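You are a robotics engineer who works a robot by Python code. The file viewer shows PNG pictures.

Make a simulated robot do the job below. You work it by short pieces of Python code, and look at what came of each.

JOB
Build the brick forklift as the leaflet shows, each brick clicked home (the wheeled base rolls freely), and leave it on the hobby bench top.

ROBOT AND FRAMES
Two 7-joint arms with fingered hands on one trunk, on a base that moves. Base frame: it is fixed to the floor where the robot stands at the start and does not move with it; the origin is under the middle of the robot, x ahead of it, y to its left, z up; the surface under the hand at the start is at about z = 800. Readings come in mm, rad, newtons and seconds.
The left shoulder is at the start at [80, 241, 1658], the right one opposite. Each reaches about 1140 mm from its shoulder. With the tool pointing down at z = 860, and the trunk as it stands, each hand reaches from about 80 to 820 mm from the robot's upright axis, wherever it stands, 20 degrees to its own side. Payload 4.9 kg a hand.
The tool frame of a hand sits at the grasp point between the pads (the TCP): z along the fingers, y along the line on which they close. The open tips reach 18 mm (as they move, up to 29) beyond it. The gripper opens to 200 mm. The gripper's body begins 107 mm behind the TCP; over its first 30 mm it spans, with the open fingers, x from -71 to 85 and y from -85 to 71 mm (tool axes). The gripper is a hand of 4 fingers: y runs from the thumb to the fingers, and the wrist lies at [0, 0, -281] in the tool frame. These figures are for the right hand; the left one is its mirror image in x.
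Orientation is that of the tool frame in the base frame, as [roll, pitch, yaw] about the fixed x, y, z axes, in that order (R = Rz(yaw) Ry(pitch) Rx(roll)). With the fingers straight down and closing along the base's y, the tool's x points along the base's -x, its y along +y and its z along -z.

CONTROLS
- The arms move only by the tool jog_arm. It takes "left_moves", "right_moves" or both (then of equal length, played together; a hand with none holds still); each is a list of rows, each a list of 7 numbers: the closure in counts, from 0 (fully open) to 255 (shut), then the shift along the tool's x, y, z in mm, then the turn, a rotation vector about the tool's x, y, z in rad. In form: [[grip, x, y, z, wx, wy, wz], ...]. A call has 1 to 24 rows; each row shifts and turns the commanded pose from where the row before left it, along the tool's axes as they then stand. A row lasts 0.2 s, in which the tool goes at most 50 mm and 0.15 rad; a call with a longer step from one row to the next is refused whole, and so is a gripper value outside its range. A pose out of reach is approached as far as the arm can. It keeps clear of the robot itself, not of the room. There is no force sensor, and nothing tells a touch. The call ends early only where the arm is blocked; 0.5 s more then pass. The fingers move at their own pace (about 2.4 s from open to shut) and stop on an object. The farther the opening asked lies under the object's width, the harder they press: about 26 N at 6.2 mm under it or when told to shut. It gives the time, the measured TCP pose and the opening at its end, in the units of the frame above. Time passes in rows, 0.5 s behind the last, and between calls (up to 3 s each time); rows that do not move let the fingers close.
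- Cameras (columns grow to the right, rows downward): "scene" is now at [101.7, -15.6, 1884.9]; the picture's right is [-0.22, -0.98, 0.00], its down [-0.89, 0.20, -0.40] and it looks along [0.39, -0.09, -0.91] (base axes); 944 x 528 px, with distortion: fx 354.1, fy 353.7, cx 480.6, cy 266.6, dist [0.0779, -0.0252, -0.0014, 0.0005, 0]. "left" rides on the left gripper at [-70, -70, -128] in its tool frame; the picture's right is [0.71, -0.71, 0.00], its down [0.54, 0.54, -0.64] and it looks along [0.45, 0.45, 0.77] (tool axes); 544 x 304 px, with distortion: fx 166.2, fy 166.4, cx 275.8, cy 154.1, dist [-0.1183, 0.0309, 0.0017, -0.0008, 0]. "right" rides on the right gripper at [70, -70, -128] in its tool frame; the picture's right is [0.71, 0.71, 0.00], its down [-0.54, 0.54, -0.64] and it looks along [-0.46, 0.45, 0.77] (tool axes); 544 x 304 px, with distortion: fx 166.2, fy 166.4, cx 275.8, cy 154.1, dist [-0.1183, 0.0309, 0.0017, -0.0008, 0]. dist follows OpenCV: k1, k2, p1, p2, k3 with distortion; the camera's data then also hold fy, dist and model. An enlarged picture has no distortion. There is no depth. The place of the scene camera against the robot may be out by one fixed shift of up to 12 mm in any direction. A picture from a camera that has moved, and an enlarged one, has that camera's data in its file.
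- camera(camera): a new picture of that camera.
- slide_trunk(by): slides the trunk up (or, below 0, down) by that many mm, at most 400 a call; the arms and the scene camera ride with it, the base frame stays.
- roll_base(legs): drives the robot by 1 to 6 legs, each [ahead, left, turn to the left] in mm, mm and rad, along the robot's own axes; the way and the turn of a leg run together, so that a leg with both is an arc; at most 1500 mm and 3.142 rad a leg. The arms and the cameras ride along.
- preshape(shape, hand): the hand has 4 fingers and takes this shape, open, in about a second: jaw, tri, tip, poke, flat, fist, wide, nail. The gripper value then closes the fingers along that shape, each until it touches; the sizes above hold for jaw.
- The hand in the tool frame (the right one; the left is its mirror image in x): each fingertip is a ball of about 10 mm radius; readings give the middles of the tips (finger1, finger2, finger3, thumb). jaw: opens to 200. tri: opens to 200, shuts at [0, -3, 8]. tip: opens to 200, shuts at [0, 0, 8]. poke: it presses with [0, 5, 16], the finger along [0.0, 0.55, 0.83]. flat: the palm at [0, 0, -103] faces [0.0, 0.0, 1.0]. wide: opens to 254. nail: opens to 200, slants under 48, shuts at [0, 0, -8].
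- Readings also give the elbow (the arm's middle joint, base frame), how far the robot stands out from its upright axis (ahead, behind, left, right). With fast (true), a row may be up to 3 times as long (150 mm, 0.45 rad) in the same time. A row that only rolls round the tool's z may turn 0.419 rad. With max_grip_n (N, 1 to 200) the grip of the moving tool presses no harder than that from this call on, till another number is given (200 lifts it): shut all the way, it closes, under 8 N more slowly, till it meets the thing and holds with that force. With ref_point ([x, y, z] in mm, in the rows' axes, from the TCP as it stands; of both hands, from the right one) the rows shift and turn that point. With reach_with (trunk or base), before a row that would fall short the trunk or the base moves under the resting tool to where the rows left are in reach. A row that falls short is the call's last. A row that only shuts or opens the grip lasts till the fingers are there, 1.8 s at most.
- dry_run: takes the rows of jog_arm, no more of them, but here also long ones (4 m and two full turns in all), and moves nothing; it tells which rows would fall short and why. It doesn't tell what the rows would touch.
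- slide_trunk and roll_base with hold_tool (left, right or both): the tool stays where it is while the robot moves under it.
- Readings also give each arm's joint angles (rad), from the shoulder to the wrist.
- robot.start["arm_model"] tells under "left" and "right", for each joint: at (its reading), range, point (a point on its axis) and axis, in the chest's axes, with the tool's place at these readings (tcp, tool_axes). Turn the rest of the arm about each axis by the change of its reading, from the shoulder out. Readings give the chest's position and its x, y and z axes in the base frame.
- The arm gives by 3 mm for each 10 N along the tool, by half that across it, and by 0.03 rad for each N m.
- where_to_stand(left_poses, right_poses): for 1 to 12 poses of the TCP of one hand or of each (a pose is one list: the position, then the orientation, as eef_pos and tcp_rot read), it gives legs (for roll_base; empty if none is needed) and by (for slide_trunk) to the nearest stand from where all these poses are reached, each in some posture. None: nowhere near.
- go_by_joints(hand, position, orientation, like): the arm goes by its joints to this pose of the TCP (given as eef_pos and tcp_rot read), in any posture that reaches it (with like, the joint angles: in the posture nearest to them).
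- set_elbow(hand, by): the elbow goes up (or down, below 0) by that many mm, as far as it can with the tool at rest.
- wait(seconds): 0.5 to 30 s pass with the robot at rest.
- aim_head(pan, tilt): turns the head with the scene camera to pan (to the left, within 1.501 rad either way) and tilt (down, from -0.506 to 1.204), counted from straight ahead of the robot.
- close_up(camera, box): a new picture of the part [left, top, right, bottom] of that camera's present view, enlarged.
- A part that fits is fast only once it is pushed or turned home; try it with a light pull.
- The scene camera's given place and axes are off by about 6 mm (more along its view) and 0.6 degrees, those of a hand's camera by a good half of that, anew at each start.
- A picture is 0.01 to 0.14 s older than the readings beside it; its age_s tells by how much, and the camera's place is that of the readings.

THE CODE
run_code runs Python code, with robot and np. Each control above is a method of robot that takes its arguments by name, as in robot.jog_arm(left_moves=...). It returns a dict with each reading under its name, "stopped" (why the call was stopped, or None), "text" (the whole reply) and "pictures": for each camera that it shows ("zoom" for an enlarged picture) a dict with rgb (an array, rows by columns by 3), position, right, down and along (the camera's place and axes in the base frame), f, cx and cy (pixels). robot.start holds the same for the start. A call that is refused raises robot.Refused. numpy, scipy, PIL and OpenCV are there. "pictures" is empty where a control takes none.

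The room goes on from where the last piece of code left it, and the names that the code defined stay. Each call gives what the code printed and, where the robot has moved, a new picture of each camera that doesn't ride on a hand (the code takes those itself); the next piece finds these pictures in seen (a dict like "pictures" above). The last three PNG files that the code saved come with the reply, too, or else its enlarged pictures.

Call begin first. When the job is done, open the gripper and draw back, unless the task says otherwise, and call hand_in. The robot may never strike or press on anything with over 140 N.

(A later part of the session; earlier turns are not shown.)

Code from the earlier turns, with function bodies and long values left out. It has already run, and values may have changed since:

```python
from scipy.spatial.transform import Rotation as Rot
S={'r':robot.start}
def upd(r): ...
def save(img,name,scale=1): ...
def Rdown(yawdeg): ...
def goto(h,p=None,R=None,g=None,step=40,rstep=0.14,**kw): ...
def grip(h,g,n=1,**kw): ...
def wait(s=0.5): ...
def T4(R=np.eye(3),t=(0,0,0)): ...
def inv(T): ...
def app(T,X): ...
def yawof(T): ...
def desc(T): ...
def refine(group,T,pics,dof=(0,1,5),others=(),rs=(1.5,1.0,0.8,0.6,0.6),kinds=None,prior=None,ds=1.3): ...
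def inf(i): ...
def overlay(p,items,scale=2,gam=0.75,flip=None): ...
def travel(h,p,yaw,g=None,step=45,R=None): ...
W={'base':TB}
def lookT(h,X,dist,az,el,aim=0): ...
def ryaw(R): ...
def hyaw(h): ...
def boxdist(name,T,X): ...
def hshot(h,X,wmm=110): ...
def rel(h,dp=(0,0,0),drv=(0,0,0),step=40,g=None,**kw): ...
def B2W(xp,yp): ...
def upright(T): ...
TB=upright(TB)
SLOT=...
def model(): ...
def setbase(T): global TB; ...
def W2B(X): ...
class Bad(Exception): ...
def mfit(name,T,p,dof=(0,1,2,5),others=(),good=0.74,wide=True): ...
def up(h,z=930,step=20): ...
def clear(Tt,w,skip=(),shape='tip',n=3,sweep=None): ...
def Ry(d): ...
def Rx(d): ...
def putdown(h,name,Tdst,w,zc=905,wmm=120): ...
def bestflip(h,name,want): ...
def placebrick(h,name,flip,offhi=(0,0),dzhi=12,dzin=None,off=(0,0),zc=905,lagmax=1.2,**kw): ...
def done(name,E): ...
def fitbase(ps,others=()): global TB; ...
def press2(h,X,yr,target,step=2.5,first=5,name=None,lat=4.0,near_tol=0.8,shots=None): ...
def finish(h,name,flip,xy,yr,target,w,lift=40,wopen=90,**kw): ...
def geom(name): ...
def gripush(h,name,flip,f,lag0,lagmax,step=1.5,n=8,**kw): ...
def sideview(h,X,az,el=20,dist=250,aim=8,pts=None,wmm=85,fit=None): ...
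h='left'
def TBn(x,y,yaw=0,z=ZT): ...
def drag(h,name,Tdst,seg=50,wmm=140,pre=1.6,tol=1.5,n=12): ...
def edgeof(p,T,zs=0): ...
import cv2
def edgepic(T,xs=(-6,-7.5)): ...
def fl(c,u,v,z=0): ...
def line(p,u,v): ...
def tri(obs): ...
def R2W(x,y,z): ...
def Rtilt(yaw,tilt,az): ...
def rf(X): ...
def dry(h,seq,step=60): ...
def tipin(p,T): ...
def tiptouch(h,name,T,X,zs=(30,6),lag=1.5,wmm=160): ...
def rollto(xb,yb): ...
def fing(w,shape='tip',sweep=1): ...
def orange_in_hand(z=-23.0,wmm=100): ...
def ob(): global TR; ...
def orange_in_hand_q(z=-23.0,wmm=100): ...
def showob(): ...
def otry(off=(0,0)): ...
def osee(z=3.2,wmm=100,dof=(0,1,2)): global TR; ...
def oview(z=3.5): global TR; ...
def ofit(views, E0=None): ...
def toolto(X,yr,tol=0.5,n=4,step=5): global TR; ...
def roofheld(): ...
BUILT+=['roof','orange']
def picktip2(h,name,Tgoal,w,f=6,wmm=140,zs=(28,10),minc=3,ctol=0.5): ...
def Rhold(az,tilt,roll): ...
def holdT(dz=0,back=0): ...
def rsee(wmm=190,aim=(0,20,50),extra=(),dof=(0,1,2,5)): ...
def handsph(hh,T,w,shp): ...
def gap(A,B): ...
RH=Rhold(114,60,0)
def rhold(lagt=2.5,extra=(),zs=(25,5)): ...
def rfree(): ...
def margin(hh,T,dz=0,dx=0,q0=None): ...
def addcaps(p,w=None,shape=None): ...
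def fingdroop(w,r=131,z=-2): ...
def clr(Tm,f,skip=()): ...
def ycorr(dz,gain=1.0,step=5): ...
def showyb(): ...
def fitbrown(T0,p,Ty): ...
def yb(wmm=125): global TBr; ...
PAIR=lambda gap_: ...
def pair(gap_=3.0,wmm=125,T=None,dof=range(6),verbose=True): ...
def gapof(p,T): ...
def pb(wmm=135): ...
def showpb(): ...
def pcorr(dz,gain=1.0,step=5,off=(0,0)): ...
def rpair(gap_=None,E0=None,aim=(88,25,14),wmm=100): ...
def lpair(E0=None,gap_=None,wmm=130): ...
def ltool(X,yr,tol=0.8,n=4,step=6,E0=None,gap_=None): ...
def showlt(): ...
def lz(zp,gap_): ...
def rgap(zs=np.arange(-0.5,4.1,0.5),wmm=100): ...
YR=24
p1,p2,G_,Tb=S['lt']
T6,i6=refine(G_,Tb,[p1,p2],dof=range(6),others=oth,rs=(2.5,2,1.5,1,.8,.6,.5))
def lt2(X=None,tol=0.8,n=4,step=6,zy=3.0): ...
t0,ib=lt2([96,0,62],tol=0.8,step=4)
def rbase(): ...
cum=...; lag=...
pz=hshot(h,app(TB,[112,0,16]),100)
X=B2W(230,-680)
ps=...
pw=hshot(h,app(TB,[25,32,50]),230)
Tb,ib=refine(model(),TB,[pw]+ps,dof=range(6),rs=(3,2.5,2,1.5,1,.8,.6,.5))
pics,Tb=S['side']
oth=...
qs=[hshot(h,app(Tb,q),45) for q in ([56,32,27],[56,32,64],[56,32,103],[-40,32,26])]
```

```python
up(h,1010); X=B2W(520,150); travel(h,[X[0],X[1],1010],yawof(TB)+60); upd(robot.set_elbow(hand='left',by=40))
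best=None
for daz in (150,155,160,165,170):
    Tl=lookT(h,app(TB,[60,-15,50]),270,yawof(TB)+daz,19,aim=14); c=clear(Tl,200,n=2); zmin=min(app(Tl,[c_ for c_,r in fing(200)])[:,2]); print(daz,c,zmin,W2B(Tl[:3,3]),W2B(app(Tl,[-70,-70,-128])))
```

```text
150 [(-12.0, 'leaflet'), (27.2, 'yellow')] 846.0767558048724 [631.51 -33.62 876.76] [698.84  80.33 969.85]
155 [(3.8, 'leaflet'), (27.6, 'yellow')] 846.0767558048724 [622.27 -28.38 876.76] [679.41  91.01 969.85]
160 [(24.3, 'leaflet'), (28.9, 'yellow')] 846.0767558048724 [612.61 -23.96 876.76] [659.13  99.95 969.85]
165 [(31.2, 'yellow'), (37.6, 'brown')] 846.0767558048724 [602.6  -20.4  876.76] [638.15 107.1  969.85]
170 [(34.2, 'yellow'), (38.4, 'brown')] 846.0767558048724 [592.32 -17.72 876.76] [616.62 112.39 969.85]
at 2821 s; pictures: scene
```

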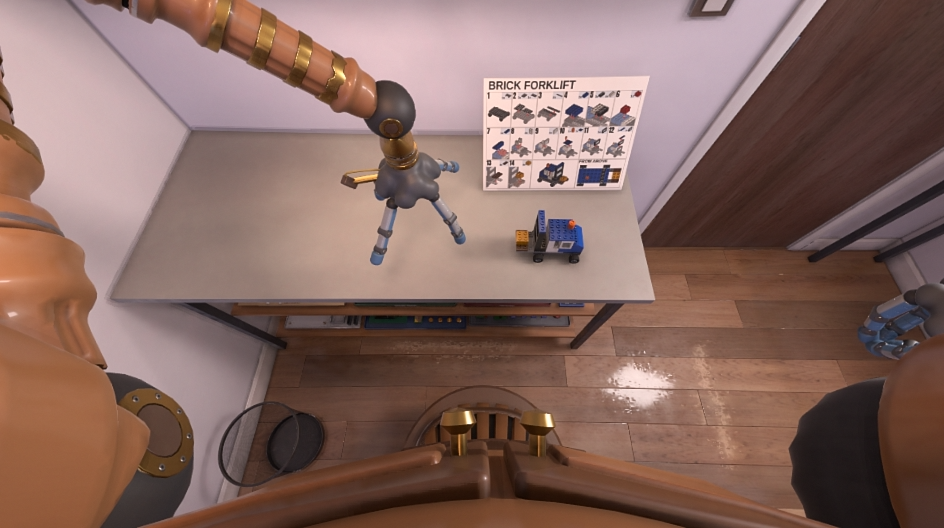

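```python
ps=sideview(h,[60,-15,50],yawof(TB)+160,el=19,dist=270,aim=14,pts=[[100,-5,12],[60,-10,45],[60,-10,88],[0,-32,45]],wmm=95)
save(np.vstack([np.hstack([overlay(q,[],scale=1.5 if 0 else 2,gam=0.5) for q in ps[:2]]),np.hstack([overlay(q,[],scale=2,gam=0.5) for q in ps[2:]])])[::1],'z.png')
```

```text
[(24.3, 'leaflet'), (28.9, 'yellow')] 846.0767558048724
at 2827 s; pictures: scene
```

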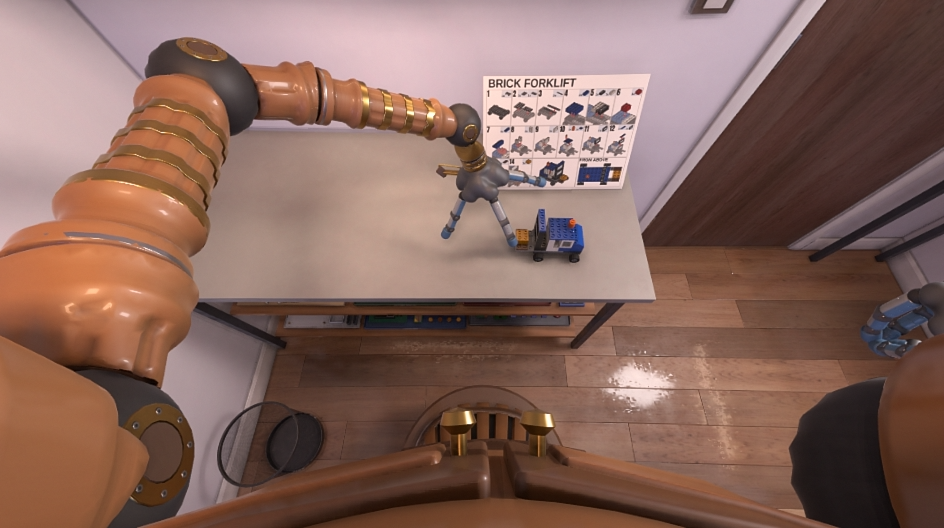

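```python
save(overlay(ps[0],[],scale=2,gam=0.5),'a.png'); save(overlay(ps[3],[],scale=2,gam=0.5),'b.png'); save(overlay(ps[2],[],scale=2,gam=0.5),'c.png')
```

```text
at 2827 s; pictures: a.png, b.png, c.png
```

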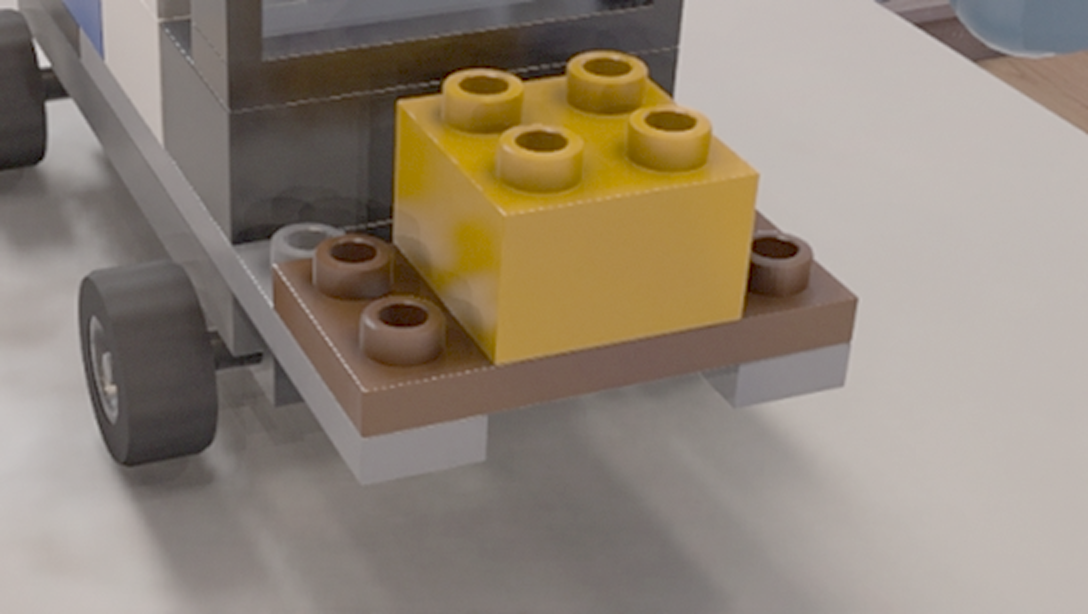

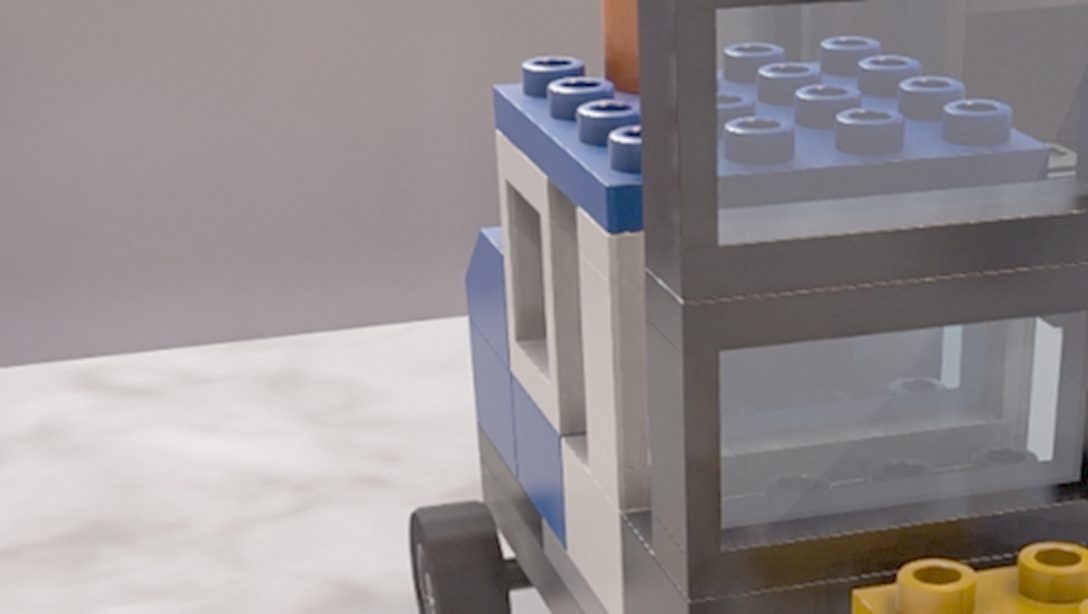

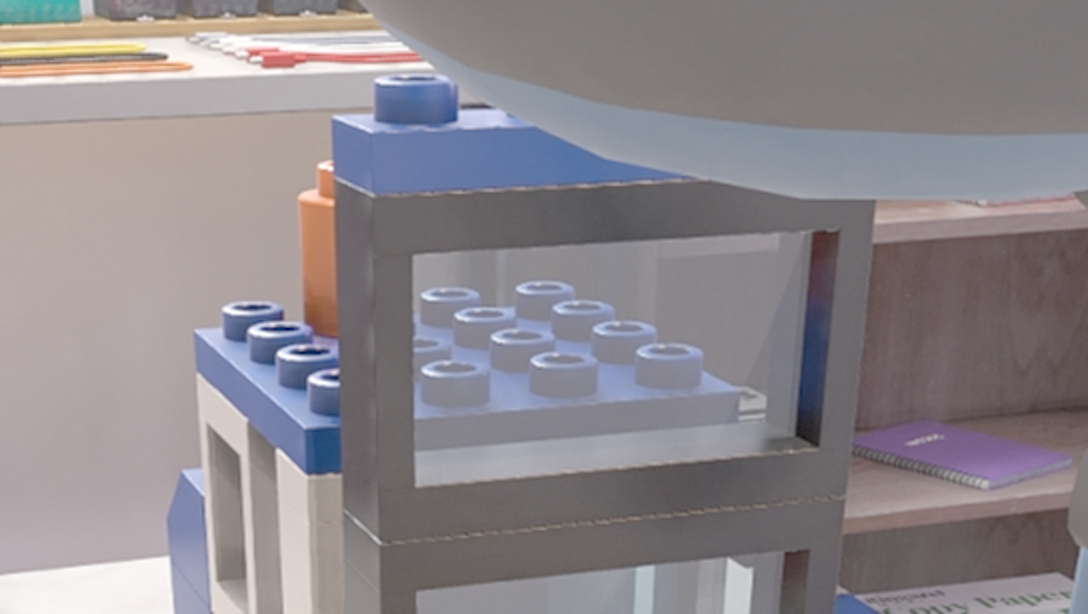

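```python
rel(h,TB[:3,:3]@np.array([40,0,20.]),step=15); up(h,1000); X=B2W(520,330); travel(h,[X[0],X[1],1000],-150)
Tl=lookT('right',app(TB,[-50,0,50]),290,yawof(TB)+12,18,aim=14)
grip('right',0,2); wait(2)
f=fing(200,'jaw'); Xf=app(Tl,[c for c,r in f]); rr=np.array([r for c,r in f])
print(sorted((round(float((boxdist(k,W[k],Xf)-rr).min())),k) for k,_ in model())[:2],clear(Tl,200,shape='jaw',n=2),(Xf[:,2]-rr).min(),W2B(Tl[:3,3]),ryaw(Tl[:3,:3]),hyaw('right'))
Th=Tl.copy(); Th[2,3]=1010; dry('right',[(Th[:3,3],Th[:3,:3]),(Tl[:3,3],Tl[:3,:3])])
```

```text
[(54, 'slope'), (62, 'blue2')] [(36.2, 'leaflet'), (54.5, 'slope')] 834.0061476825921 [ 578.91 -377.39  877.88] 41.64965745653869 -55.20980919878332
11 every row is in reach
right fingertips at the last pose, as now bent (base frame): [[388.0, -571.0, 849.0], [396.0, -423.0, 897.0], [551.0, -432.0, 898.0], [543.0, -580.0, 850.0]]
at 2837 s; pictures: scene
```

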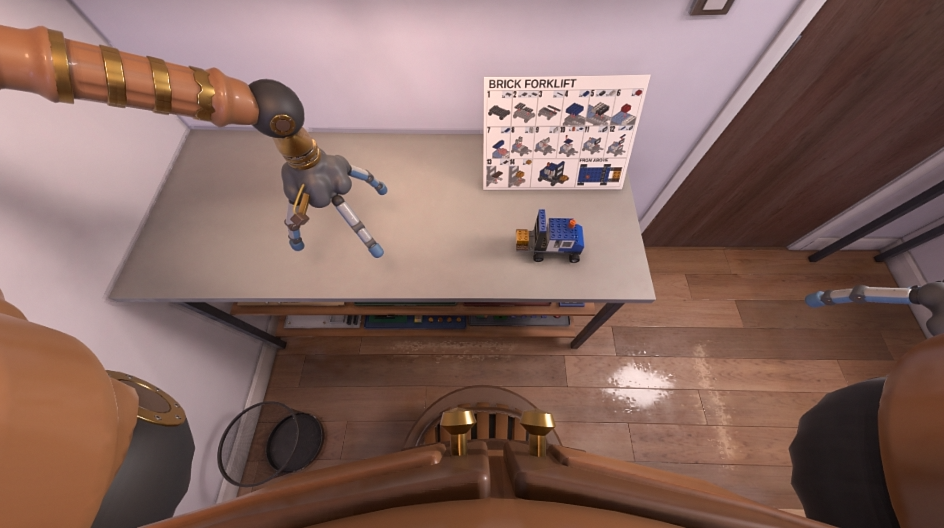

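```python
Tm=Th.copy(); Tm[:3,3]+=TB[:3,:3]@np.array([-50,40,30.])
r=goto('right',Tm[:3,3],Tm[:3,:3],step=25); print(r['stopped'],r['right_joint angles'])
r=goto('right',Th[:3,3]+TB[:3,:3]@np.array([-15,0,0.]),Th[:3,:3],step=20); r=goto('right',Tl[:3,3]+TB[:3,:3]@np.array([-10,0,0.]),Tl[:3,:3],step=15); wait(1); print(r['stopped'],r['right_joint angles'])
save(overlay(hshot('right',app(TB,[-55,-5,20]),100),[],scale=2,gam=0.5),'a.png'); save(overlay(hshot('right',app(TB,[-28,-5,66]),100),[],scale=2,gam=0.5),'b.png')
```

```text
None [1.274, 1.672, -1.986, 1.799, 1.922, -1.065, -2.196]
None [1.1, 1.429, -2.11, 1.545, 1.777, -0.951, -2.213]
at 2847 s; pictures: scene, a.png, b.png
```

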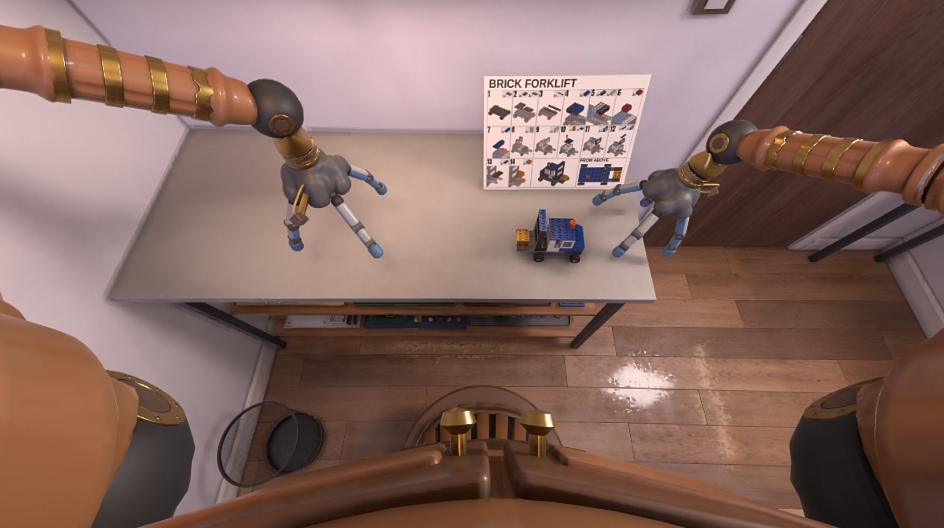

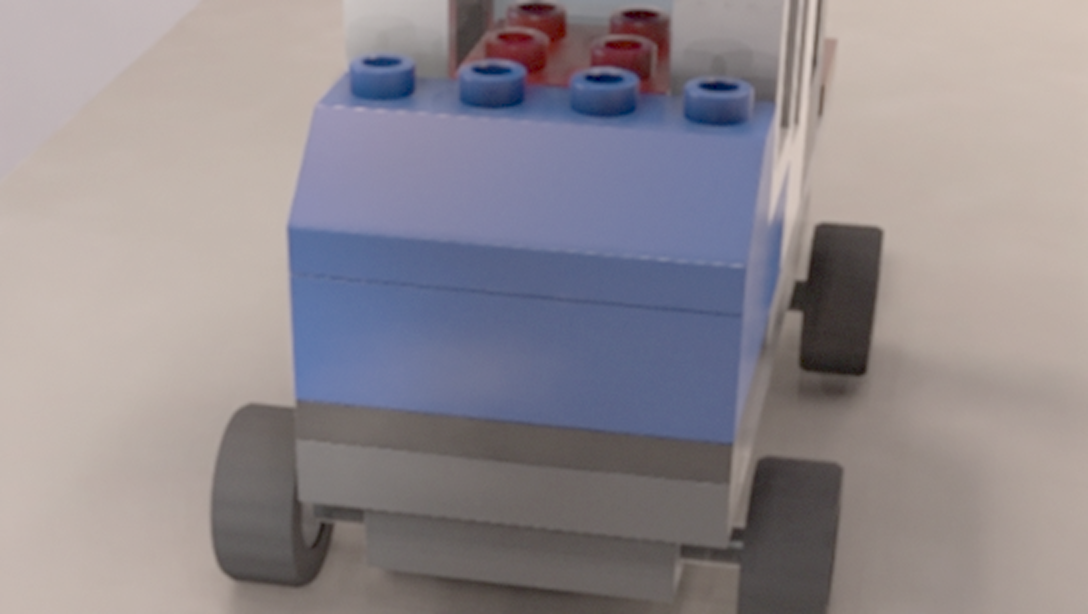

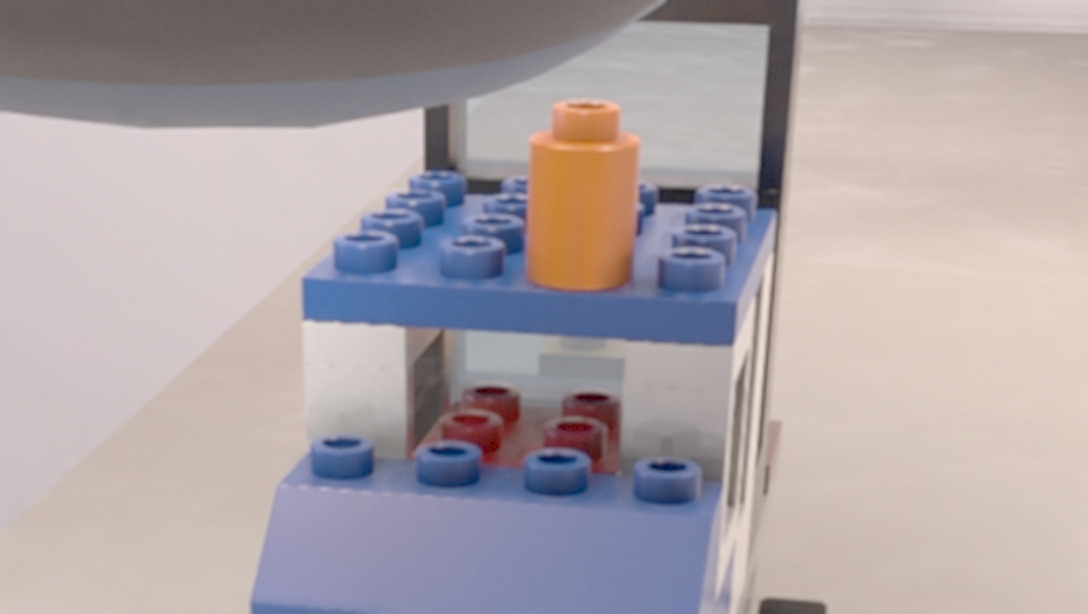

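```python
rel('right',TB[:3,:3]@np.array([-40,0,30.]),step=15); goto('right',Tm[:3,3]+[0,0,20],Tm[:3,:3],step=25)
X=B2W(330,-620); r=travel('right',[X[0],X[1],1060],-20,step=25); print(r['stopped'])
X=B2W(430,450); r=travel('left',[X[0],X[1],1060],-150,step=25); grip('left',0,2); print(r['stopped'])
z1=robot.close_up(camera='scene',box=[500,195,610,275])['pictures']['zoom']['rgb']; r=wait(8)
z2=robot.close_up(camera='scene',box=[500,195,610,275])['pictures']['zoom']['rgb']
print('shift px',cv2.phaseCorrelate(z1.mean(2),z2.mean(2)),r['left_opening'],r['right_opening'])
z3=robot.close_up(camera='scene',box=[525,148,640,192])['pictures']['zoom']['rgb']
save(z2,'a.png'); save(z3,'b.png')
```

```text
None
None
shift px ((-0.03918059582889555, -0.002059199509233167), 0.9640874055315257) 200.2 199.9
at 2863 s; pictures: scene, a.png, b.png
```

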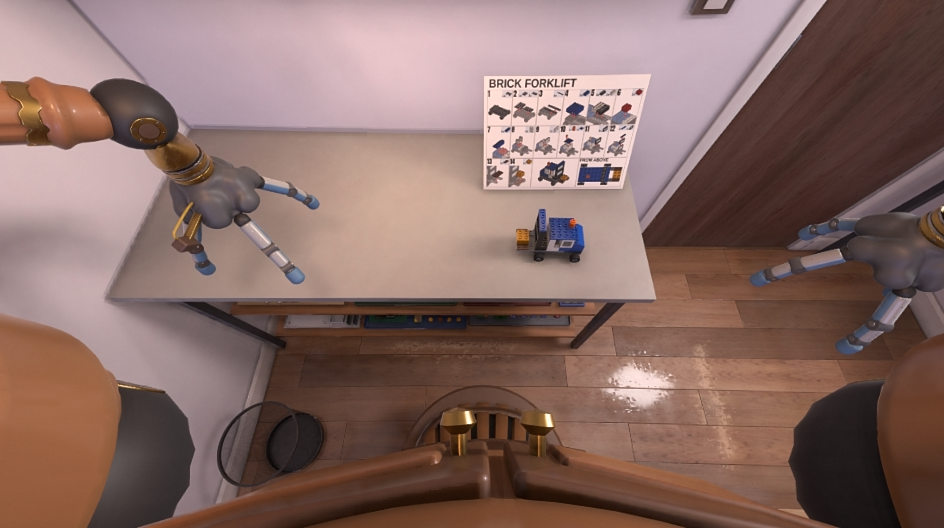

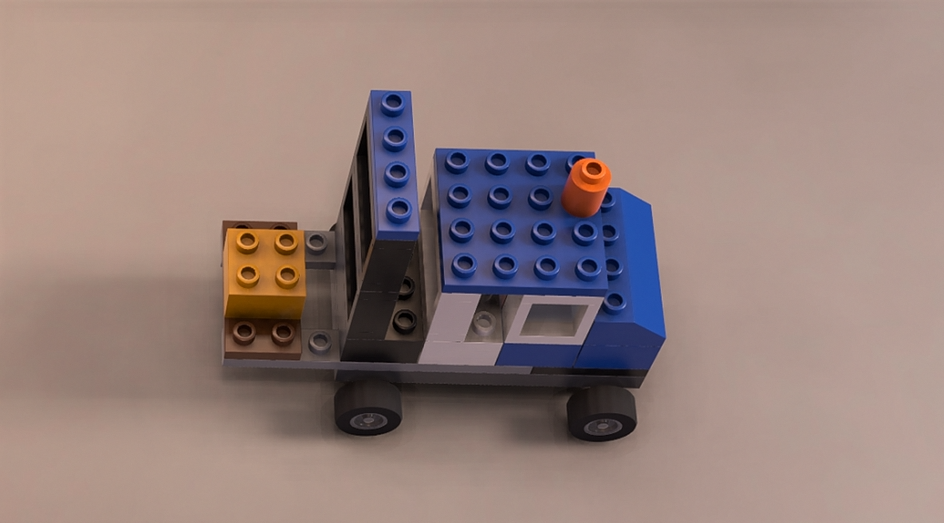

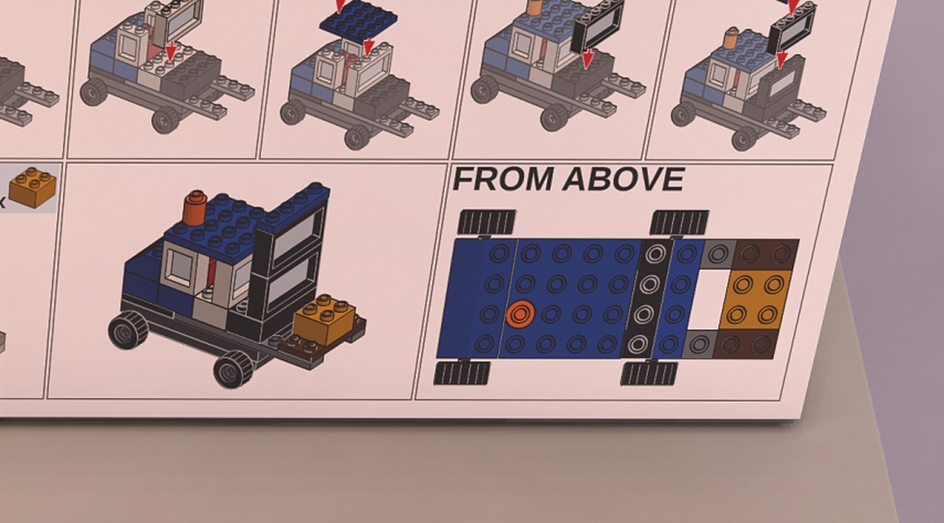

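Request:
hand_in()

```text
Handed in.
```

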